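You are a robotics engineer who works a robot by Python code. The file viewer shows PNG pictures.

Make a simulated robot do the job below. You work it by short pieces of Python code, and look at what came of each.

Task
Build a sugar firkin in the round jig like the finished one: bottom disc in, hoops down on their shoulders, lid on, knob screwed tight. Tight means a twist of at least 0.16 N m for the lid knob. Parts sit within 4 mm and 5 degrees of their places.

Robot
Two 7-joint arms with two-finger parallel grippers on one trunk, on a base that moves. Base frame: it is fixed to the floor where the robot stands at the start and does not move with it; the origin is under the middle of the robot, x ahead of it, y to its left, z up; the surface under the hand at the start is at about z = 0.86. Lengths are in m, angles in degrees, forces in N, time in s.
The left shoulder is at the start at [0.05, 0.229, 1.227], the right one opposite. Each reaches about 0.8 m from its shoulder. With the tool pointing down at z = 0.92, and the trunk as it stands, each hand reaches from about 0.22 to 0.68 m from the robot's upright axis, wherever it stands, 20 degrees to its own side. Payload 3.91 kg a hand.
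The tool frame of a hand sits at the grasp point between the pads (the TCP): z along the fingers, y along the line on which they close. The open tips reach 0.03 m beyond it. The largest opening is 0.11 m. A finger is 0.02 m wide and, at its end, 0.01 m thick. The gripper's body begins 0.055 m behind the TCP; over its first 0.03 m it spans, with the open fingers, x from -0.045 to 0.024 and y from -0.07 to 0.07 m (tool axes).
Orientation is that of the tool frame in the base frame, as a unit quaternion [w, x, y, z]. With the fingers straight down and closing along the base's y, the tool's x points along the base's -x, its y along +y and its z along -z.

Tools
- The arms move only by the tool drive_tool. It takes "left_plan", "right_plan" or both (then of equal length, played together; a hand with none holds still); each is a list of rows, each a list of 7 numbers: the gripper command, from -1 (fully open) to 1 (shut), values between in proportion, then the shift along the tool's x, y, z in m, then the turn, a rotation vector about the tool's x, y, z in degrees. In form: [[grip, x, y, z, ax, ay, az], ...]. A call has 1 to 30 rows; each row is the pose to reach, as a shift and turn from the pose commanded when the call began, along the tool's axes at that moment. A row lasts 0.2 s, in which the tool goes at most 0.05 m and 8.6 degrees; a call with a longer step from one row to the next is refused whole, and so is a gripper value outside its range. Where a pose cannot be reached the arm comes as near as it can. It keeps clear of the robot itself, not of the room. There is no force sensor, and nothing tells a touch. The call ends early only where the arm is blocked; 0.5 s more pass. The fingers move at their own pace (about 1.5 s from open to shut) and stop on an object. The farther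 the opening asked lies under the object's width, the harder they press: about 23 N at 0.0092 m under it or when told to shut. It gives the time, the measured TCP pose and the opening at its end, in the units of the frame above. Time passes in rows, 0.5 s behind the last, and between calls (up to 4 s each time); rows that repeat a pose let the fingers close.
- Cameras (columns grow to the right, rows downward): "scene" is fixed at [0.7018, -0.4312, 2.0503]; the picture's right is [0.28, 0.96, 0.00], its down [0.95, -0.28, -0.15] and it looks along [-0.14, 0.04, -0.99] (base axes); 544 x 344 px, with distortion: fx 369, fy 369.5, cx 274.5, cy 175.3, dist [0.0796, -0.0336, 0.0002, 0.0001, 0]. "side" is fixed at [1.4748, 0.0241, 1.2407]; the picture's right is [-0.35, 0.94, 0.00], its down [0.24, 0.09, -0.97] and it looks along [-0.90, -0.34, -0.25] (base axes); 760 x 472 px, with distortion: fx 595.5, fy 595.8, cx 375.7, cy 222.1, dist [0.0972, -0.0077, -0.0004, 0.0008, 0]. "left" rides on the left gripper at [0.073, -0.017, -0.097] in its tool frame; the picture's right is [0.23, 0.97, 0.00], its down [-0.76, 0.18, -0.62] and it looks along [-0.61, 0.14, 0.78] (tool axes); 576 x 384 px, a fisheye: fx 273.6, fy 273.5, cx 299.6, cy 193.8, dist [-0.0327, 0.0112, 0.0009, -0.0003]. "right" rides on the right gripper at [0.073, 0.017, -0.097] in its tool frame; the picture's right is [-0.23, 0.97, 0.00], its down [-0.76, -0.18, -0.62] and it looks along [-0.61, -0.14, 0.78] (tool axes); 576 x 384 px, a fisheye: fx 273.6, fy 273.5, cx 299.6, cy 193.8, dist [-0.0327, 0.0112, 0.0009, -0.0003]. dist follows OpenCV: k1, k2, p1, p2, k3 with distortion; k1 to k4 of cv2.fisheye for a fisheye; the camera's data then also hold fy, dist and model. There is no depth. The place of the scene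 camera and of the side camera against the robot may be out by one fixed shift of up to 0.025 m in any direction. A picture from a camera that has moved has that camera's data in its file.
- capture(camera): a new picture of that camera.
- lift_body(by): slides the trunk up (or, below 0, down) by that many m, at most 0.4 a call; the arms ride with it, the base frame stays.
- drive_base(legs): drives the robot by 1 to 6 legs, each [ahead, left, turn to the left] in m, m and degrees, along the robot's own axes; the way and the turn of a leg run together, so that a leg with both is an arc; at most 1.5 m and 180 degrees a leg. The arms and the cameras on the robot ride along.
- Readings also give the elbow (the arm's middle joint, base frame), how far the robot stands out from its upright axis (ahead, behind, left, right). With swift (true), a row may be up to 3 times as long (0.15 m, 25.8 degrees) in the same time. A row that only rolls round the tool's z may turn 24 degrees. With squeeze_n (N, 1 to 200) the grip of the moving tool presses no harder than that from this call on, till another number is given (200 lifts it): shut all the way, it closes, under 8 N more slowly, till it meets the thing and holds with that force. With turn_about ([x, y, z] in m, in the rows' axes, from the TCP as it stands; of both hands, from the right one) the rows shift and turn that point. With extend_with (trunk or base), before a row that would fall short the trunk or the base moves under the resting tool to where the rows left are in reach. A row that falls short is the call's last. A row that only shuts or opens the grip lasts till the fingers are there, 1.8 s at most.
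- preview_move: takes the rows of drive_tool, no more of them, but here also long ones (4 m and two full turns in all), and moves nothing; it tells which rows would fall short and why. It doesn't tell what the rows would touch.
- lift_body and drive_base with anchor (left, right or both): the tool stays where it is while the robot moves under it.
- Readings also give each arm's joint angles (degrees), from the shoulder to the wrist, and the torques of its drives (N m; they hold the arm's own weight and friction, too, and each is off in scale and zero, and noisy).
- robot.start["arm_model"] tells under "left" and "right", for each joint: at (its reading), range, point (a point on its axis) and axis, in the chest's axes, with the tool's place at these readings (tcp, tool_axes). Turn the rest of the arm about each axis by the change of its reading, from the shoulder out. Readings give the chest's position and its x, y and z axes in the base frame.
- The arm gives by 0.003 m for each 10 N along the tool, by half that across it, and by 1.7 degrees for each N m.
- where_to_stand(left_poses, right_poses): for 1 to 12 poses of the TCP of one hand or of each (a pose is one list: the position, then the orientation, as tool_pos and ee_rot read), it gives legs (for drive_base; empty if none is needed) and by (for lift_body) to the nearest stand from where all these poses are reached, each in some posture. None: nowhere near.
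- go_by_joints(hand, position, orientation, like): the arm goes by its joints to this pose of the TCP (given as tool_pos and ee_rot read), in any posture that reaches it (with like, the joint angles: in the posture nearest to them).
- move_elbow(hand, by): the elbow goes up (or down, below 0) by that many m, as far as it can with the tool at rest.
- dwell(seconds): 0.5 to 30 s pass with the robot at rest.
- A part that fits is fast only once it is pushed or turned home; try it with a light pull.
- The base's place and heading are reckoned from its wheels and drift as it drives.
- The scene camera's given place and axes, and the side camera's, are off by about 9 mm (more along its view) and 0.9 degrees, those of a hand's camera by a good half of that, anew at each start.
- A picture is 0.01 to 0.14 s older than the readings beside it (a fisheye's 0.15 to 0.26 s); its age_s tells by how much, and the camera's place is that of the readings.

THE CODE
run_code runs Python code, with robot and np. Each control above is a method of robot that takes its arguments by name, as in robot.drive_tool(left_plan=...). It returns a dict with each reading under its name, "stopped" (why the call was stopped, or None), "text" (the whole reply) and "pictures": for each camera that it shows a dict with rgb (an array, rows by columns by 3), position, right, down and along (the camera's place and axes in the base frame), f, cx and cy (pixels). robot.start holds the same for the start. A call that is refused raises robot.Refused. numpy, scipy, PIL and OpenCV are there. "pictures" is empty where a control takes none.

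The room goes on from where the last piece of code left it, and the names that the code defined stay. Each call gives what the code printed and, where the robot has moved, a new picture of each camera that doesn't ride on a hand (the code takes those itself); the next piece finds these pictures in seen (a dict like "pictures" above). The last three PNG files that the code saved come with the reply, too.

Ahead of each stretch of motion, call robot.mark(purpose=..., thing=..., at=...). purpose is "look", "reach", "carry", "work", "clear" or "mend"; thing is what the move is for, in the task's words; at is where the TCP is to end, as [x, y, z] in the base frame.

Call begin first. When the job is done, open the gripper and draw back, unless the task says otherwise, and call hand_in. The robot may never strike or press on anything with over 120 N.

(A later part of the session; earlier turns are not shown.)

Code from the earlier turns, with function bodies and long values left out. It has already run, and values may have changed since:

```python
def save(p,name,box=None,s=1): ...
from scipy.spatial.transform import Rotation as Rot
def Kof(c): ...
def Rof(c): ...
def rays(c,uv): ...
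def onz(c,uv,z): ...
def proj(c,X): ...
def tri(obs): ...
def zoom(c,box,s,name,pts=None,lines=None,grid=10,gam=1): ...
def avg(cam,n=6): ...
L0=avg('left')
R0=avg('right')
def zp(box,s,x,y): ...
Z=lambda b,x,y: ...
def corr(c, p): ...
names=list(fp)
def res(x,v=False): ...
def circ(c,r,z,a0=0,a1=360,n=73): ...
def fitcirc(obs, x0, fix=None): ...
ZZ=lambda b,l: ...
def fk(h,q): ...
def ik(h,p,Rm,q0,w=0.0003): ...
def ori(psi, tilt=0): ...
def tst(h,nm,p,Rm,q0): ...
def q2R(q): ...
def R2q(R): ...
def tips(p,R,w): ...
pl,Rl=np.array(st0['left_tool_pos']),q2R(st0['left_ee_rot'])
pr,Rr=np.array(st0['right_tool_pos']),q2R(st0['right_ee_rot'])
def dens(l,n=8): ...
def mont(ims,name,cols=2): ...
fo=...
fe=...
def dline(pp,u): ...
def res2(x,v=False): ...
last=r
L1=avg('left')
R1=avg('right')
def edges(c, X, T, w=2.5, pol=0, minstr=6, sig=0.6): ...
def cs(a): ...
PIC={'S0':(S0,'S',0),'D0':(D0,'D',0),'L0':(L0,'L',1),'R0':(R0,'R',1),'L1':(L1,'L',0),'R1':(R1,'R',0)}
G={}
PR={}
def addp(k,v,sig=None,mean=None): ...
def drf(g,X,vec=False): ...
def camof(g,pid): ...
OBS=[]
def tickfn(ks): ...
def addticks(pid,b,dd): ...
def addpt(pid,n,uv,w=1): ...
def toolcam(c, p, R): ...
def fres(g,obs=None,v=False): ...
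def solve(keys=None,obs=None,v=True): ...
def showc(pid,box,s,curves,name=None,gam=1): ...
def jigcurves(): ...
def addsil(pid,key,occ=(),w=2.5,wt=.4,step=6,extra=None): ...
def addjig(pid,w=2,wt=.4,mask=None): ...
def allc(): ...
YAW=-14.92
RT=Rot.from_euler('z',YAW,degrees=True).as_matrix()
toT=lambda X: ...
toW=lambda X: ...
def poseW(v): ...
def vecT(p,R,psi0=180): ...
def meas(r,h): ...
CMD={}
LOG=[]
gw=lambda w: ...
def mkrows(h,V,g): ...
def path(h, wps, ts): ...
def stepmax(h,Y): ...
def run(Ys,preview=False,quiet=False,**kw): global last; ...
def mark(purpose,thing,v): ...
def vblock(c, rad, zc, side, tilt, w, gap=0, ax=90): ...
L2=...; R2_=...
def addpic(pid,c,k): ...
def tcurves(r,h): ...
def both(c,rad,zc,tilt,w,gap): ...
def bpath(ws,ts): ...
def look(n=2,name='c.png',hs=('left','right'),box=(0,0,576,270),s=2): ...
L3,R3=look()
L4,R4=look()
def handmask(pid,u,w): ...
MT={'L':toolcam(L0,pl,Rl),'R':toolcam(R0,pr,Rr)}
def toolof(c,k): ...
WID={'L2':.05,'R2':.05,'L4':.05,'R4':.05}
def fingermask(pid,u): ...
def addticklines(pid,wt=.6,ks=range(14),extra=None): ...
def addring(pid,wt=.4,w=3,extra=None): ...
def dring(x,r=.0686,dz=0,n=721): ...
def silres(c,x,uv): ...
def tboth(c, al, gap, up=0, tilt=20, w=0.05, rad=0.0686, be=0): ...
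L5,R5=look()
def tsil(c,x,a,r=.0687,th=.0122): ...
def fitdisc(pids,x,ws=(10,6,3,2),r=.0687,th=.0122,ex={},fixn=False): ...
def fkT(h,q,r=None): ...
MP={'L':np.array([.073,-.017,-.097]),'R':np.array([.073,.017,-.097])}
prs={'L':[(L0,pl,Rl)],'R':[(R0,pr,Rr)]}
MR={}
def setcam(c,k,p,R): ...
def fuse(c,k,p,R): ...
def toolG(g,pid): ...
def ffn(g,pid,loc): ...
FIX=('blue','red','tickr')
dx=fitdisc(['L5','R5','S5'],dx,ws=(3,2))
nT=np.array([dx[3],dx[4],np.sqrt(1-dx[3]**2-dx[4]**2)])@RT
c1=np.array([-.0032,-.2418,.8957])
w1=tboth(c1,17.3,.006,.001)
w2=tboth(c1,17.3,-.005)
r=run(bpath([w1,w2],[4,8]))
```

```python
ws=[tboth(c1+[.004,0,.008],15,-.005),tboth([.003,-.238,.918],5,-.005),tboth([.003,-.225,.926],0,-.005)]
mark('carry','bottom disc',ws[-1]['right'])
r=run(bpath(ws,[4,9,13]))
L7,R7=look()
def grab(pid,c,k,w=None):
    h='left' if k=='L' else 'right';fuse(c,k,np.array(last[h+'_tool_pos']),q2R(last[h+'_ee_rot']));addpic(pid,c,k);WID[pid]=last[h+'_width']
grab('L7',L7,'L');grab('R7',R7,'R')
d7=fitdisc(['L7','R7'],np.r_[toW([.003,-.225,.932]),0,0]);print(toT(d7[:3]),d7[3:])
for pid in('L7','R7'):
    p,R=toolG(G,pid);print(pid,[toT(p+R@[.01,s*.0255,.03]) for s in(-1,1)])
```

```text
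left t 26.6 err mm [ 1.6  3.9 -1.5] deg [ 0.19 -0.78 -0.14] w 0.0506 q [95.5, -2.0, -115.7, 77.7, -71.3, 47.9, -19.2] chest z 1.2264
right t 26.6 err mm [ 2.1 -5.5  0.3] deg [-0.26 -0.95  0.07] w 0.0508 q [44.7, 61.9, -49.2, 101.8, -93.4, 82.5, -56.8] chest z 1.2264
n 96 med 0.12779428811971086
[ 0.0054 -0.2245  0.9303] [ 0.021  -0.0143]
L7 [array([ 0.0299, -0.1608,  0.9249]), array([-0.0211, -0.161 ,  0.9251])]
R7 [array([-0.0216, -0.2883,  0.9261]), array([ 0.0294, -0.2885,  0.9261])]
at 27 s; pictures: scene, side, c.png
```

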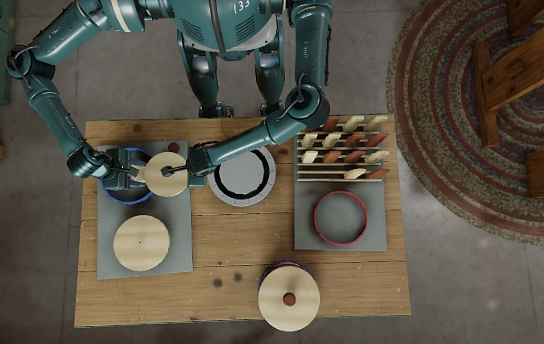

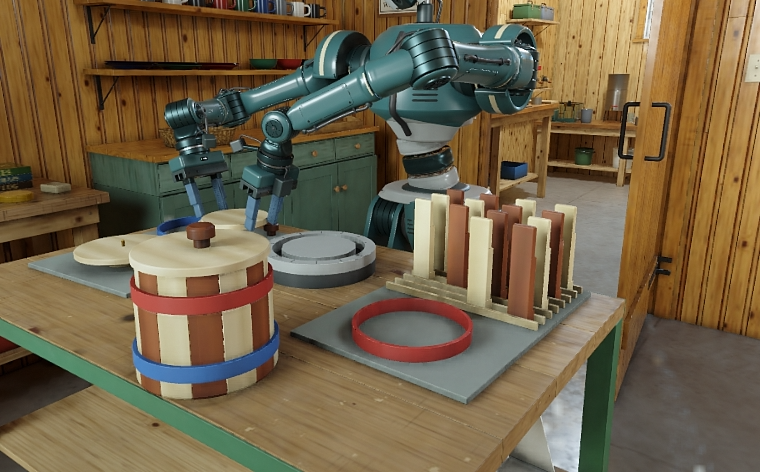

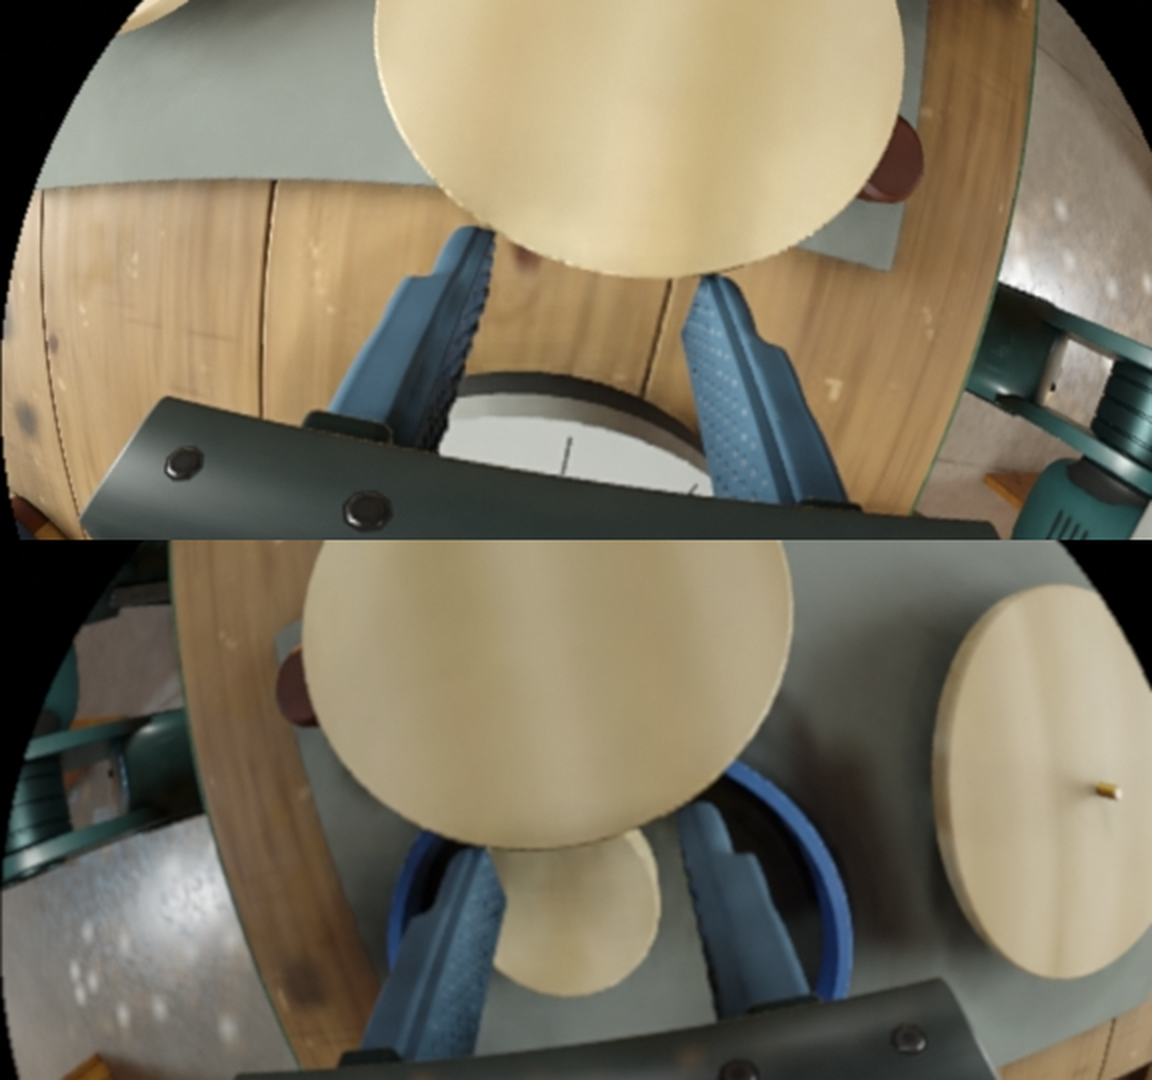

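```python
jc=toT(G['jig'][:3]);print(jc)
ce=np.array([jc[0]-.0018,jc[1],.9185])
ws=[tboth([.0025,-.20,.926],0,-.005),tboth([ce[0],-.03,.925],0,-.005),tboth(ce,0,-.005)]
mark('carry','bottom disc',ws[-1]['right'])
r=run(bpath(ws,[5,24,30]))
L8,R8=look()
grab('L8',L8,'L');grab('R8',R8,'R')
for pid in('L8','R8'):
    addticklines(pid);addring(pid)
solve(['nL8','nR8'],[o for o in OBS if o[0] in('L8','R8')]);print(G['nL8'],G['nR8'])
d8=fitdisc(['L8','R8'],np.r_[toW([0,0,.923]),0,0]);print(toT(d8[:3]),d8[3:])
for pid in('L8','R8'):
    p,R=toolG(G,pid);print(pid,[toT(p+R@[.01,s*.0255,.03]) for s in(-1,1)])
```

```text
[-0.0005  0.0013  0.9051]
left t 32.9 err mm [ 0.8  4.2 -1.4] deg [ 0.38 -0.84 -0.27] w 0.051 q [99.9, 34.8, -123.3, 102.2, -75.0, 45.0, -34.3] chest z 1.2305
right t 32.9 err mm [ 1.3 -4.3 -0.3] deg [-0.19 -0.98  0.23] w 0.0508 q [52.2, 30.7, -61.3, 102.0, -111.2, 85.7, -28.0] chest z 1.2305
L8 tickl 18 mean -0.01 rms 0.08
L8 ring 32 mean -0.06 rms 0.23
R8 tickl 18 mean 0.08 rms 0.21
R8 ring 31 mean -0.06 rms 0.34
[ 0.0002  0.0002 -0.0006  0.0002  0.0003  0.0002] [ 0.0005  0.0015  0.     -0.0005  0.     -0.0012]
n 94 med 0.13786144021698704
[-0.0012  0.0009  0.9237] [-0.0006 -0.0083]
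L8 [array([0.0235, 0.0648, 0.918 ]), array([-0.0275,  0.0646,  0.9182])]
R8 [array([-0.0272, -0.0635,  0.918 ]), array([ 0.0238, -0.0635,  0.9178])]
at 33 s; pictures: scene, side, c.png
```

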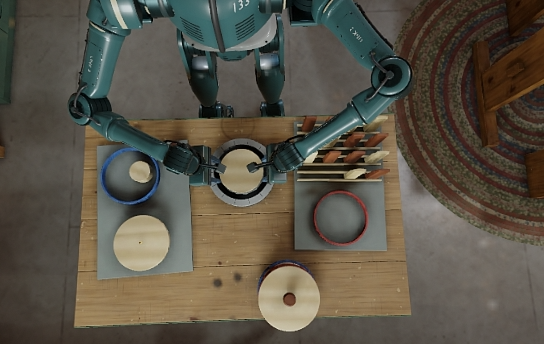

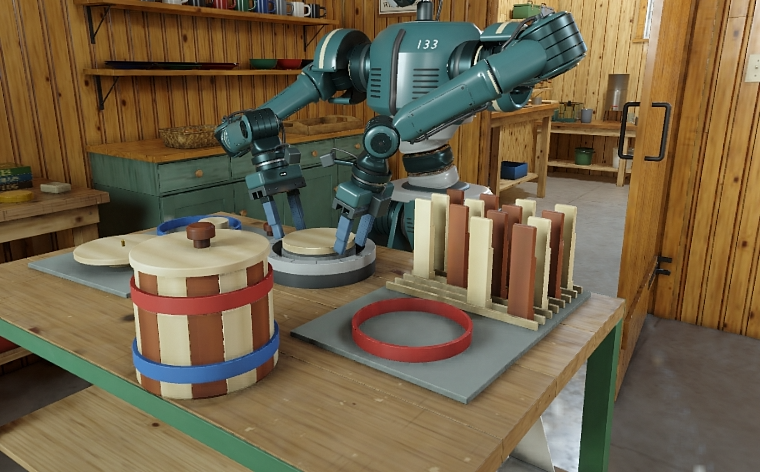

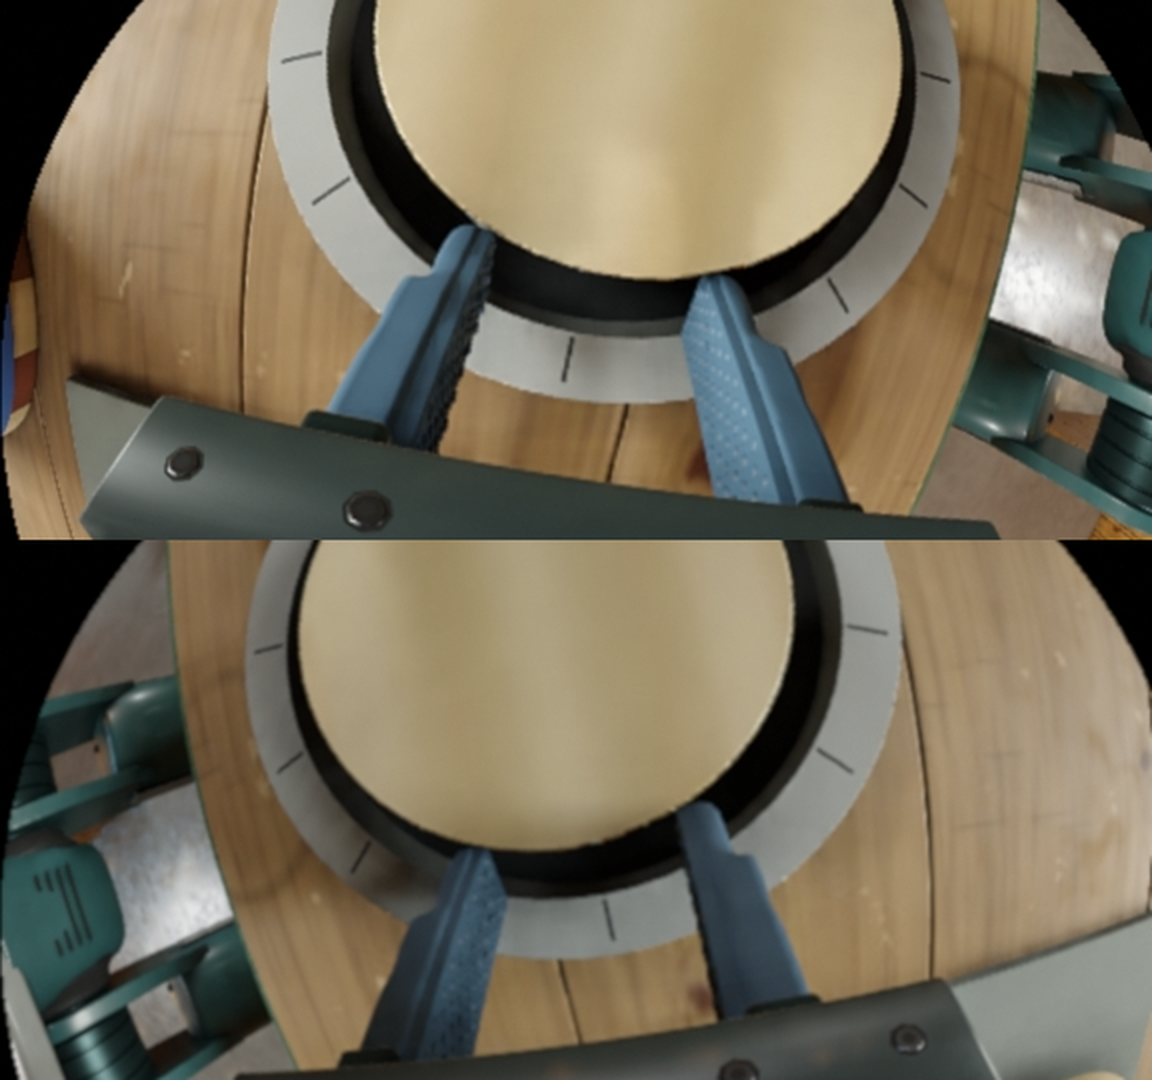

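```python
cf=ce+[.0007,.0004,-.0066]
ws=[tboth(cf,0,-.005),tboth(cf,0,.001),tboth(cf,0,.009,.004)]
mark('carry','bottom disc',ws[0]['right'])
r=run(bpath(ws,[3,7,9]))
L9,R9=look()
grab('L9',L9,'L');grab('R9',R9,'R')
for pid in('L9','R9'):
    addticklines(pid);addring(pid)
solve(['nL9','nR9'],[o for o in OBS if o[0] in('L9','R9')]);print(G['nL9'],G['nR9'])
d9=fitdisc(['L9','R9'],np.r_[toW([0,0,.9175]),0,0]);print(toT(d9[:3]),d9[3:],jc)
```

```text
left t 35.2 err mm [-0.3  0.4  0.5] deg [ 0.15  0.2  -0.01] w 0.0499 q [99.2, 37.1, -122.9, 102.4, -74.6, 44.8, -36.9] chest z 1.2305
right t 35.2 err mm [-0.1  0.7  0.6] deg [-0.04  0.02  0.17] w 0.0502 q [51.3, 32.5, -60.7, 102.7, -110.3, 84.3, -29.4] chest z 1.2305
L9 tickl 18 mean -0.02 rms 0.12
L9 ring 31 mean -0.02 rms 0.20
R9 tickl 18 mean 0.07 rms 0.18
R9 ring 35 mean -0.01 rms 0.23
[0.     0.     0.     0.0001 0.0003 0.0005] [ 0.0006  0.0004  0.0004 -0.0003  0.0003 -0.0008]
n 90 med 0.24818047892714418
[-0.0014  0.0025  0.9189] [-0.0143  0.01  ] [-0.0005  0.0013  0.9051]
at 35 s; pictures: scene, side, c.png
```

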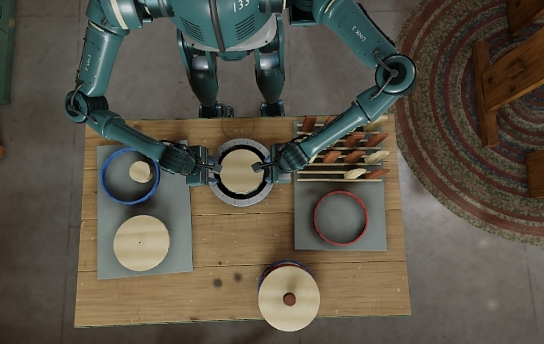

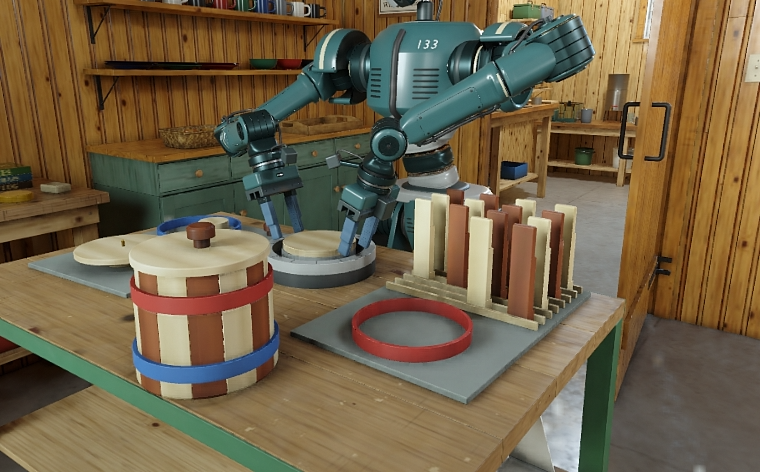

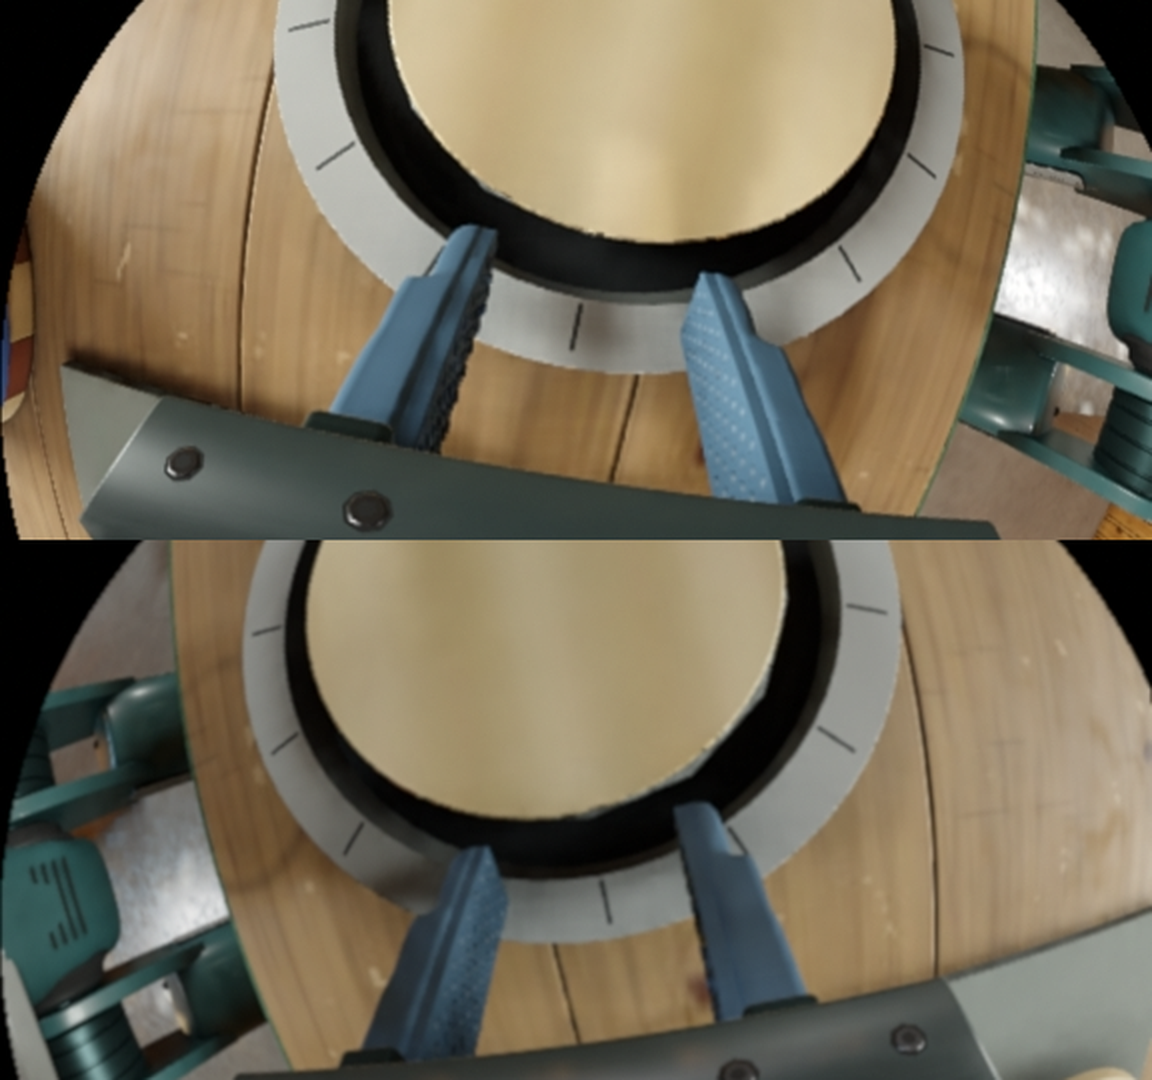

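```python
solve([k for k in G if k not in FIX],v=False)
for k in['L','R','fing','jig','jigr']:print(k,G[k])
ST={k[2:]:toT(G[k]) for k in names if k[:2]=='st' and k!='stud'}
A_=np.array([[1,int(k[0]),int(k[1])] for k in ST]);co=np.linalg.lstsq(A_,np.array(list(ST.values())),rcond=None)[0];print(co,np.abs(A_@co-np.array(list(ST.values()))).max(0))
for k in('12','21','22'): ST[k]=np.array([1,int(k[0]),int(k[1])])@co
RY=-1.5
p=ST['00'];hov=np.r_[p[:2],1.068,270+RY,0,0,gw(.03)]
Ys={'left':path('left',[[-.005,.105,1.0,270,13,0,gw(.045)],[-.06,.15,1.072,270,4,0,gw(.035)],hov],[4,8,13]),
    'right':path('right',[[0,-.12,.99,90,20,0,gw(.05)],[0,-.27,1.02,90,25,0,gw(.06)],[0,-.43,1.0,90,30,0,gw(.06)]],[3,8,13])}
mark('reach','red stave',hov)
r=run(Ys);print(r['left_elbow'])
L10,R10=look();grab('L10',L10,'L');grab('R10',R10,'R')
```

```text
L [ 0.0016  0.0054  0.0086 -0.0055 -0.001   0.0053]
R [ 0.0043  0.0002 -0.0044  0.0037 -0.0014 -0.0089]
fing [0.0098 0.0565 0.0297]
jig [ 0.4788 -0.4726  0.9052  0.7507]
jigr [0.0967 0.1083 0.0697]
[[-0.1361  0.2165  1.0182]
 [ 0.0519 -0.0013 -0.    ]
 [ 0.0017  0.068  -0.    ]] [0.0011 0.0014 0.0001]
left t 38.3 err mm [ 0.6 -0.3  0.7] deg [0.16 0.46 0.23] w 0.0302 q [127.3, 64.3, -123.6, 136.6, -78.9, 79.1, -26.3] chest z 1.2271
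right t 38.3 err mm [ 2.1  1.2 -0.9] deg [-0.09  0.32  0.11] w 0.06 q [40.8, 72.7, -39.1, 85.4, -73.4, 87.8, -82.1] chest z 1.2271
[0.3331, 0.0585, 1.3101]
at 38 s; pictures: scene, side, c.png
```

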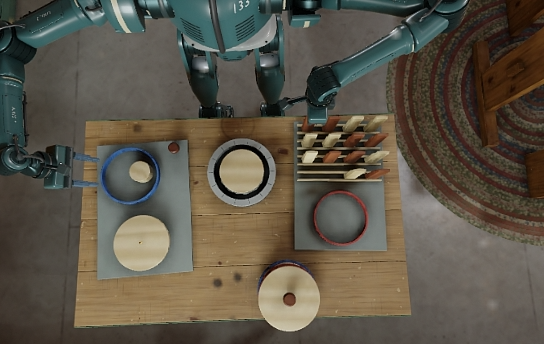

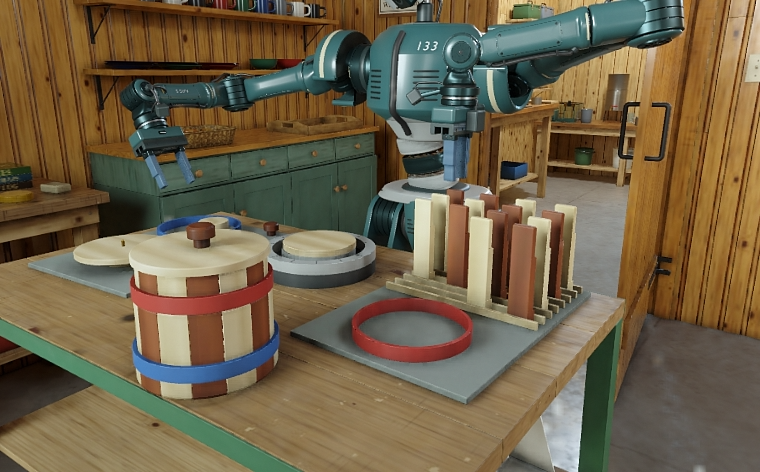

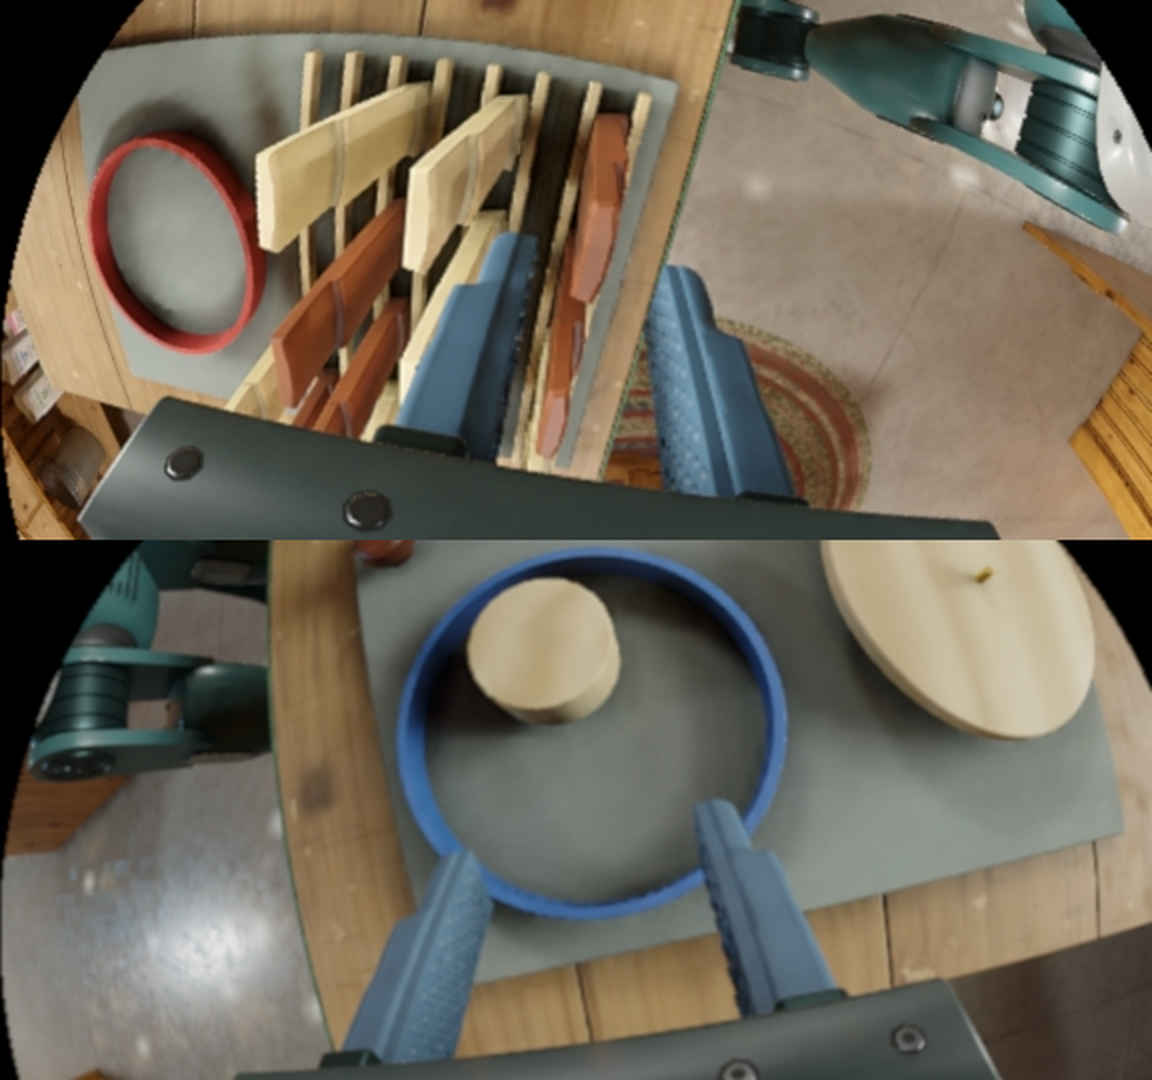

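```python
SD=dict(A=.0703,Rt=.0778,Rm=.0812,Rf=.0845,H=.150,h1=.0245,h2=.107,gap=.0003)
def sec(R,d=SD,n=7):
    # cross-section outline in stave axes (u outward from inner face, v along)
    al=np.pi/14;g=d['gap'];wi=d['A']*np.tan(al)-g;am=al-g/R
    a=np.linspace(-am,am,n);return np.vstack([[0,-wi],np.c_[R*np.cos(a)-d['A'],R*np.sin(a)],[0,wi],[0,-wi]])
def stave_lines(d=SD):
    ls=[];z=lambda s,h:np.c_[s,np.full(len(s),h)]
    t,m,f=sec(d['Rt'],d),sec(d['Rm'],d),sec(d['Rf'],d)
    ls+=[z(t,d['H']),z(f,0),z(m[1:-2],d['h2']),z(f[1:-2],d['h1'])]
    for i,j in((0,1),(-2,-3)):
        ls.append(np.array([[*t[i],d['H']],[*t[i],0]]))
        ls.append(np.array([[*t[j],d['H']],[*t[j],d['h2']],[*m[j],d['h2']],[*m[j],d['h1']],[*f[j],d['h1']],[*f[j],0]]))
    return [dens(l,5) for l in ls]
def stW(o,ang): # o: inner-face bottom centre (table axes), ang: outward heading
    M=RT@Rot.from_euler('z',ang,degrees=True).as_matrix();return [l@M.T+toW(o) for l in stave_lines()]
def rackW(k): return stW(ST[k]-[0,0,SD['H']]-.0035*cs(180+RY),180+RY)
cv=sum([rackW(k) for k in('00','10','20','01','21')],[])
showc('L10',(120,30,330,240),7,cv,'a.png');zoom(L10,(120,30,330,240),7,'b.png',gam=.8)
showc('D0',(400,180,590,335),8,sum([rackW(k) for k in('20','32','33','03')],[]),'c.png')
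```

```text
at 38 s; pictures: a.png, b.png, c.png
```

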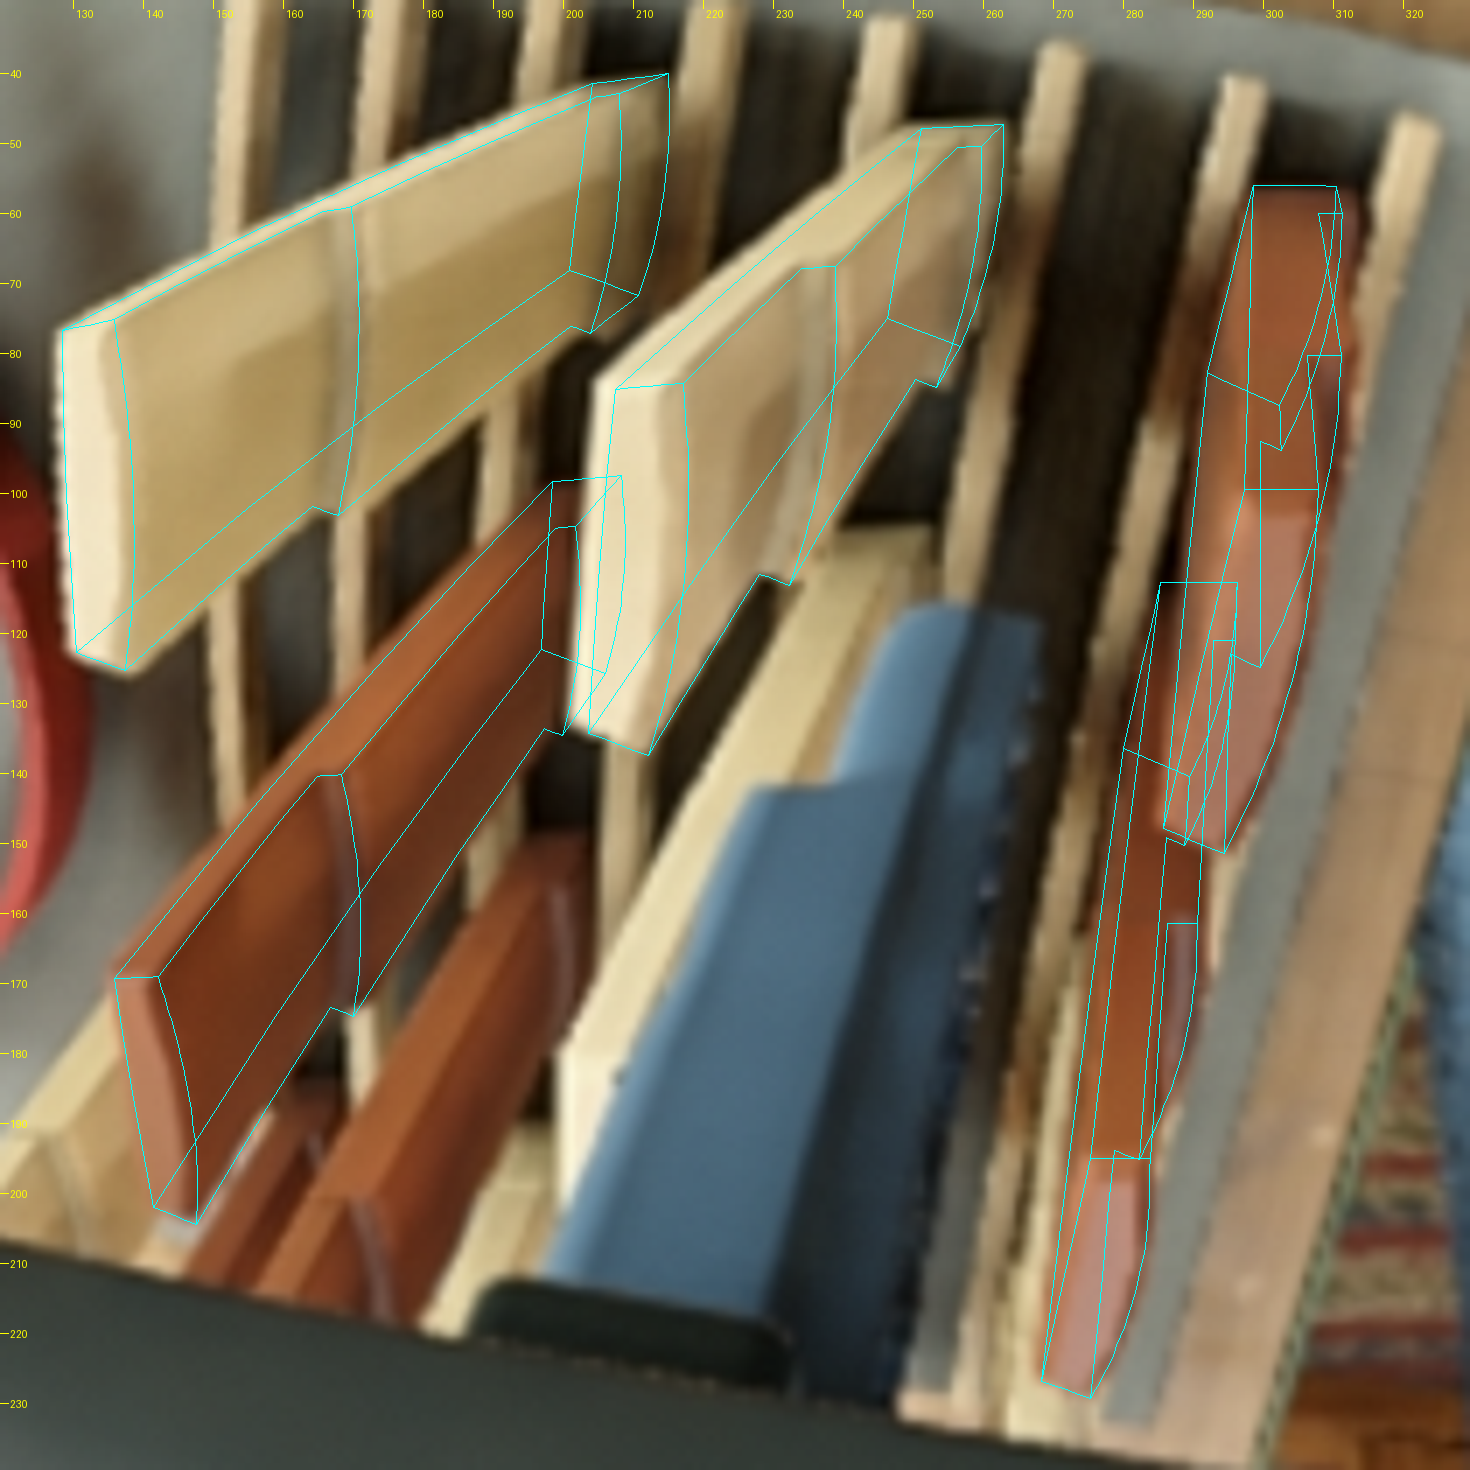

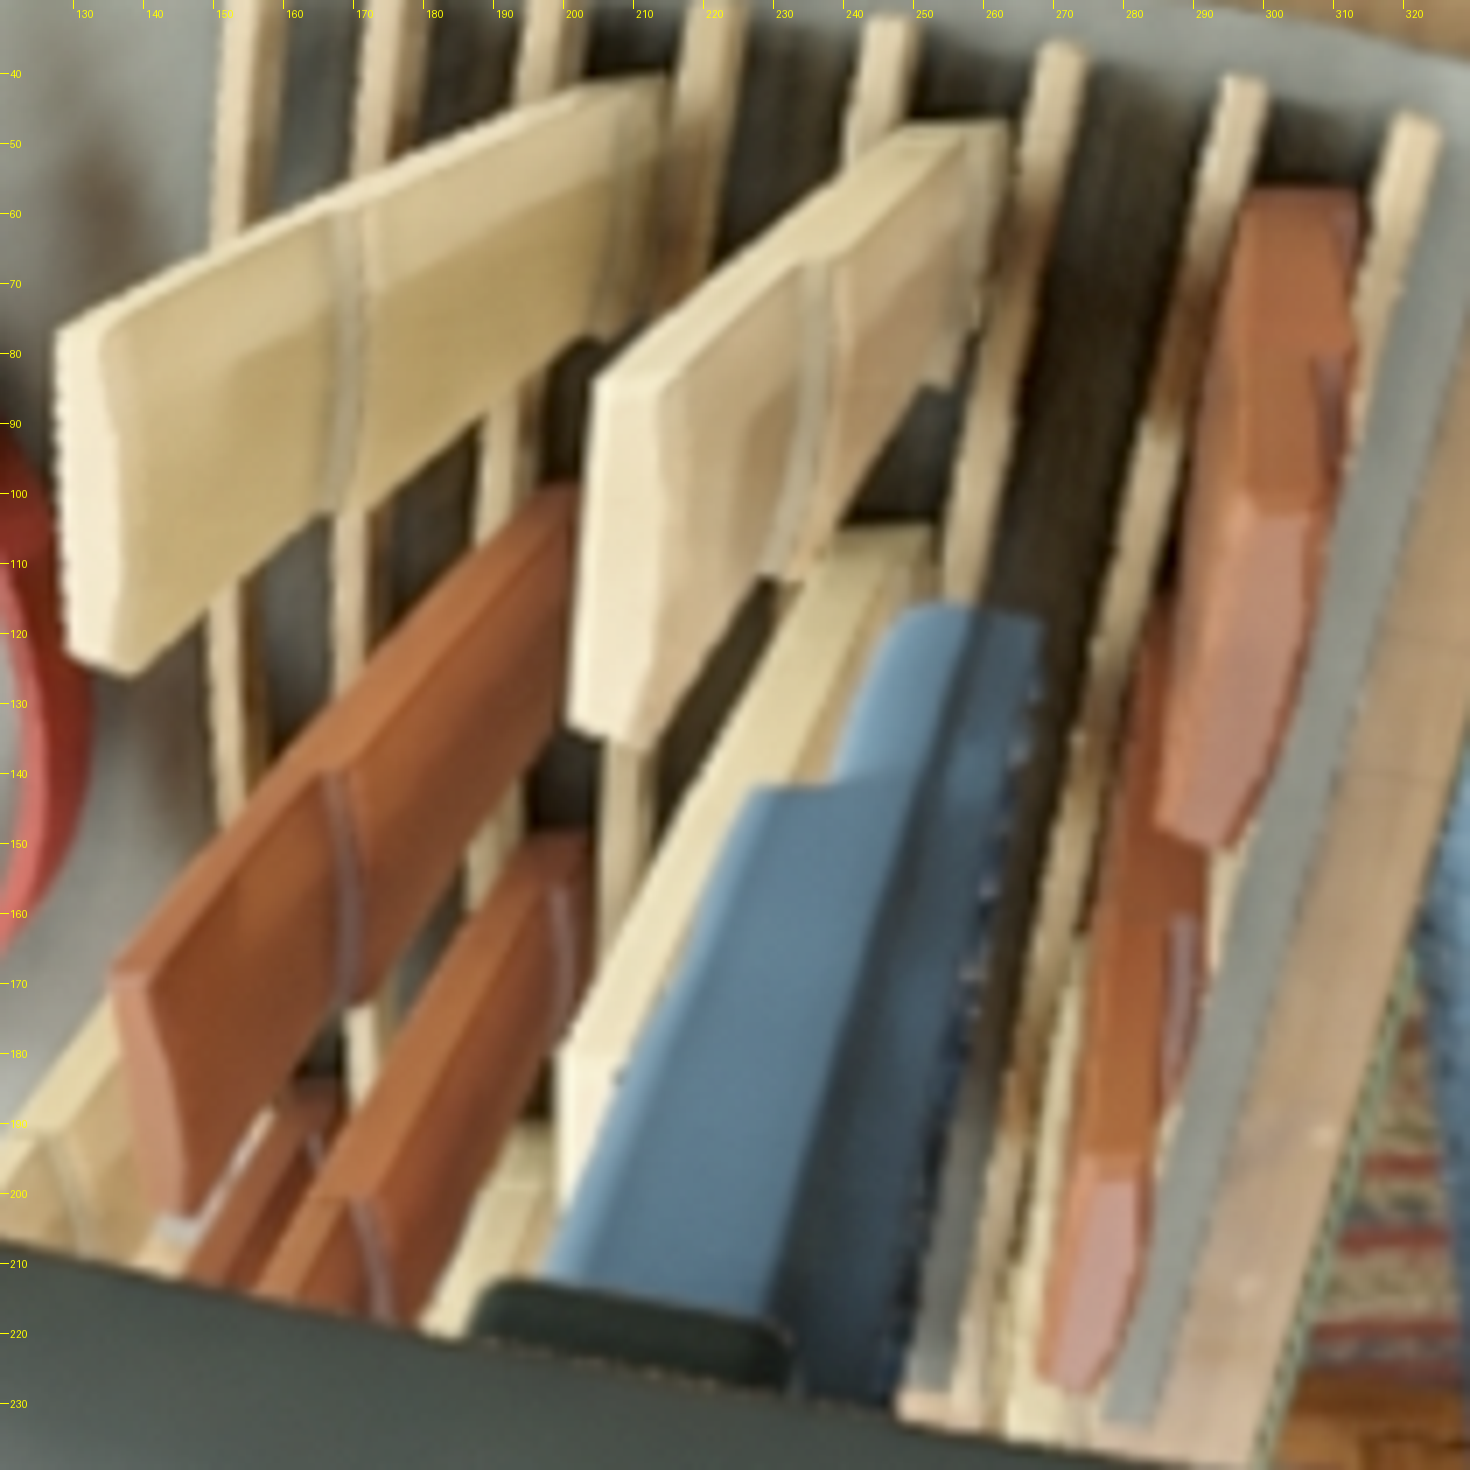

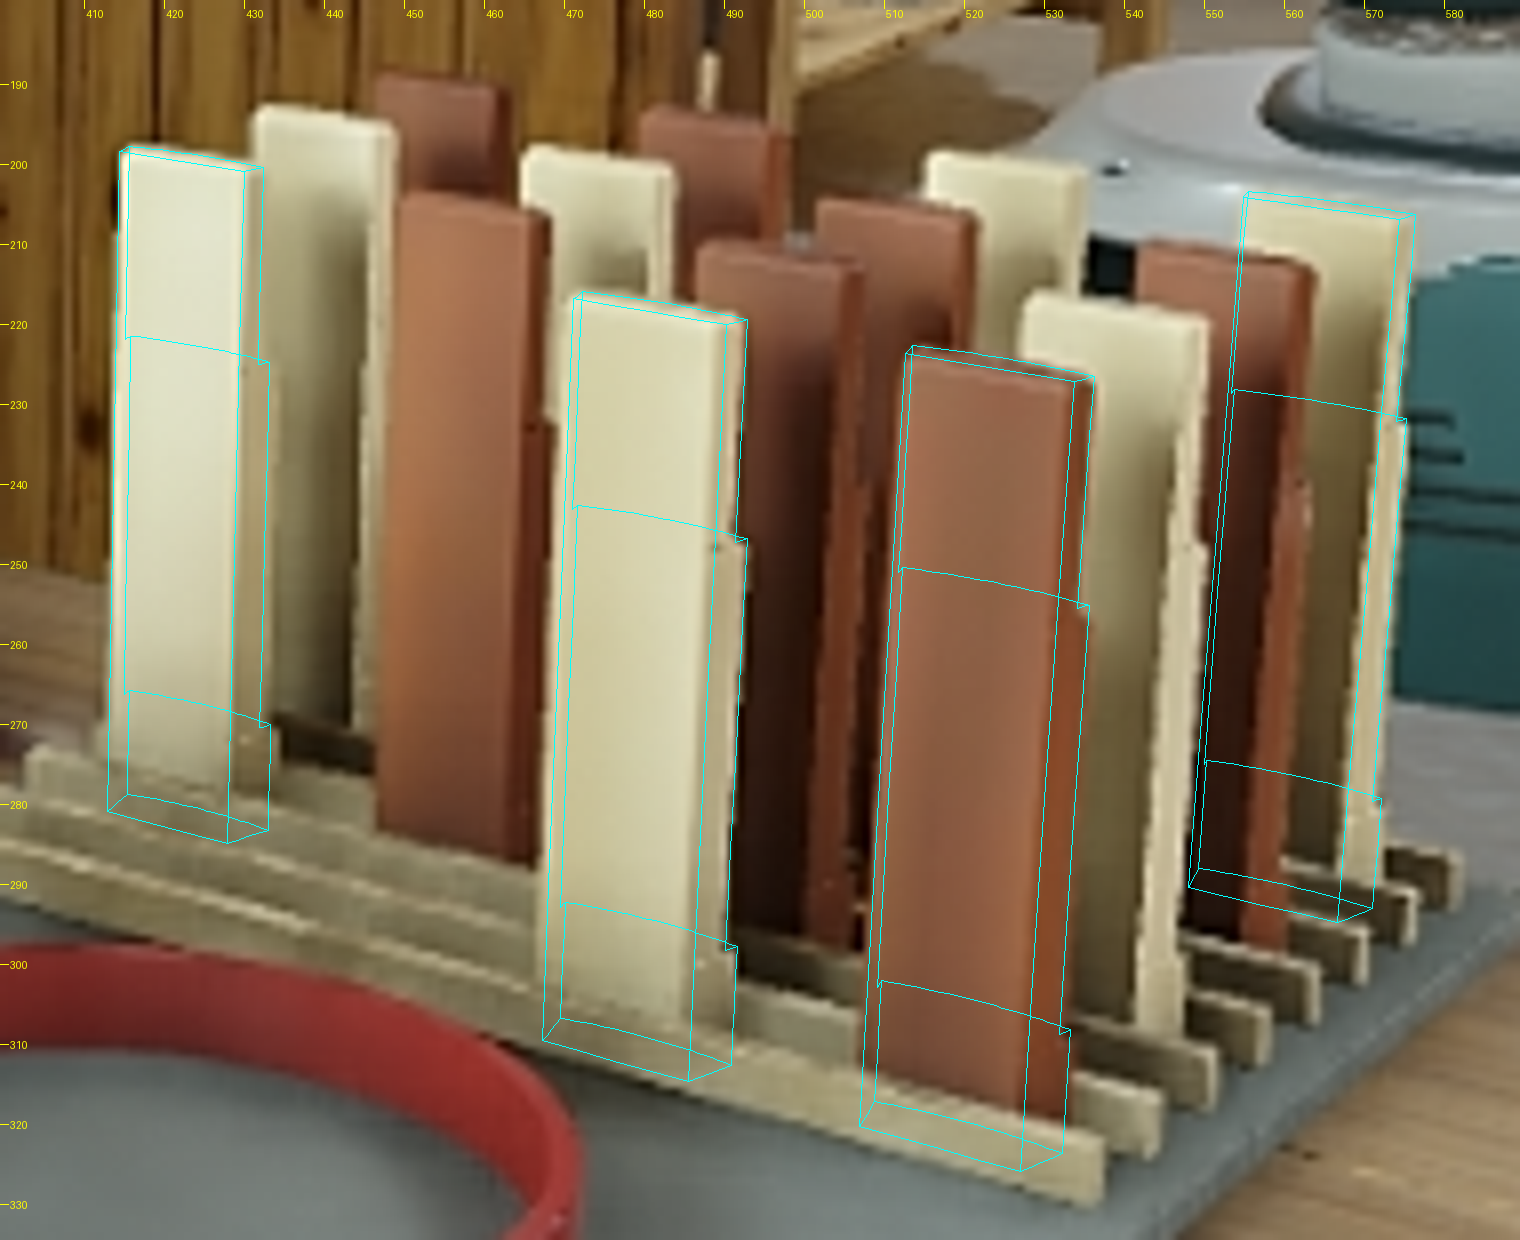

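```python
ZG=1.016
def withgrip(Y,g): return np.vstack([Y,np.r_[Y[-1,:6],g]])
gp=np.r_[ST['00'][0]-.0003,ST['00'][1]+.0006,ZG,270+RY,0,0,gw(.022)]
mark('reach','red stave',gp)
r=run({'left':withgrip(path('left',[gp],[4]),1)})
L11,=look(hs=('left',),box=(150,0,450,270),s=4);grab('L11',L11,'L')
```

```text
left t 40.2 err mm [-1.6 -2.  -1.1] deg [0.16 0.32 0.05] w 0.0083 q [116.9, 63.9, -125.1, 136.8, -89.7, 74.2, -23.7] chest z 1.2276
at 40 s; pictures: scene, side, c.png
```

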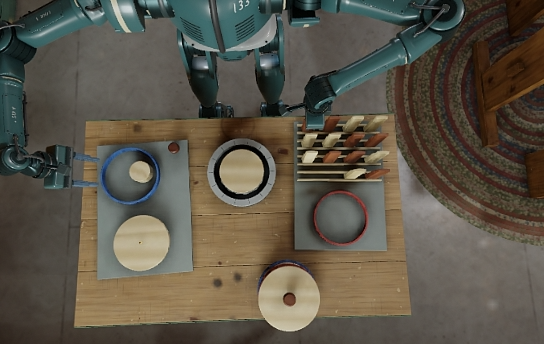

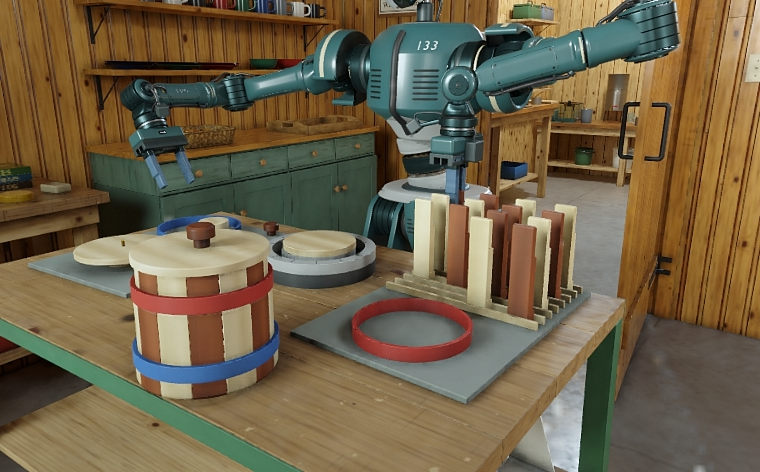

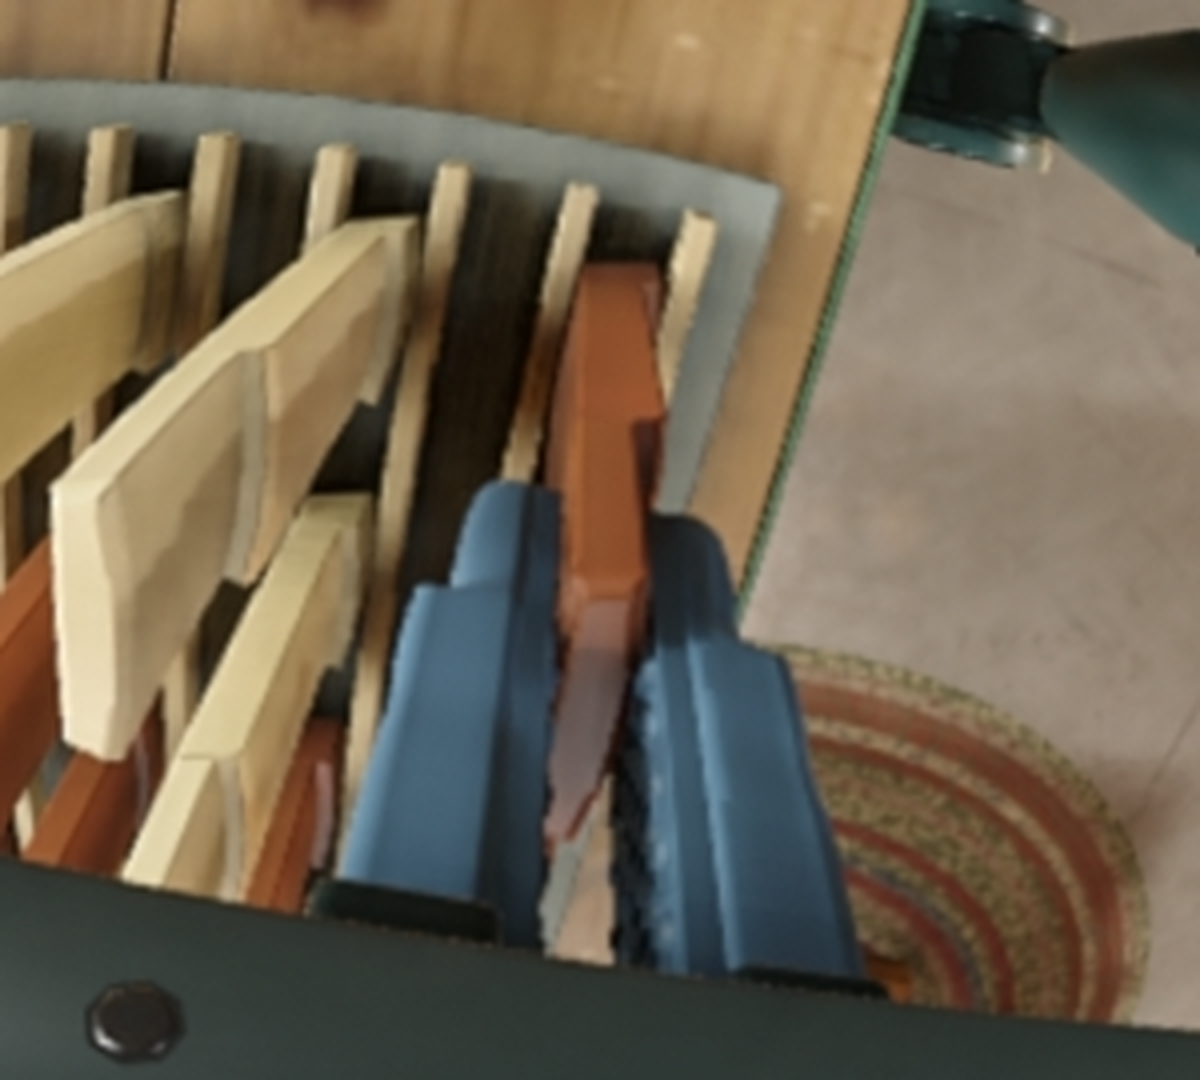

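```python
jc=toT(G['jig'][:3]);PH=G['jig'][3]*100-YAW-90
FZ=.1478;RTCP=.0752
def slotang(k): return 180+PH+k*360/14
def slotpose(k,dr=0,dt=0,zf=.885,A=False,g=1):
    a=slotang(k);p=jc+(RTCP+dr)*cs(a)+dt*cs(a+90)
    psi=a+90 if not A else a-90
    if psi>470: psi-=360
    return np.r_[p[:2],zf+FZ,psi,0,0,g]
k=-1
ws=[np.r_[gp[0]+.0005,gp[1]-.008,ZG+.022,gp[3],0,0,1],np.r_[-.122,.13,.928+FZ,260,0,0,1],slotpose(k,.008,0,.922),slotpose(k,.0012,0,.9095)]
mark('carry','red stave',ws[-1])
r=run({'left':path('left',ws,[3,7,12,15])})
L12,=look(n=3,hs=('left',),box=(150,0,450,270),s=4);grab('L12',L12,'L');D12=avg('side',3);PIC['D12']=(D12,'D',0)
zoom(L12,(250,50,350,170),12,'a.png',gam=.7)
```

```text
left t 43.5 err mm [ 0.  -0.8  0.1] deg [0.09 0.   0.  ] w 0.0082 q [112.3, 23.8, -109.7, 113.2, -74.7, 73.0, -33.6] chest z 1.2252
at 44 s; pictures: scene, side, c.png, a.png
```

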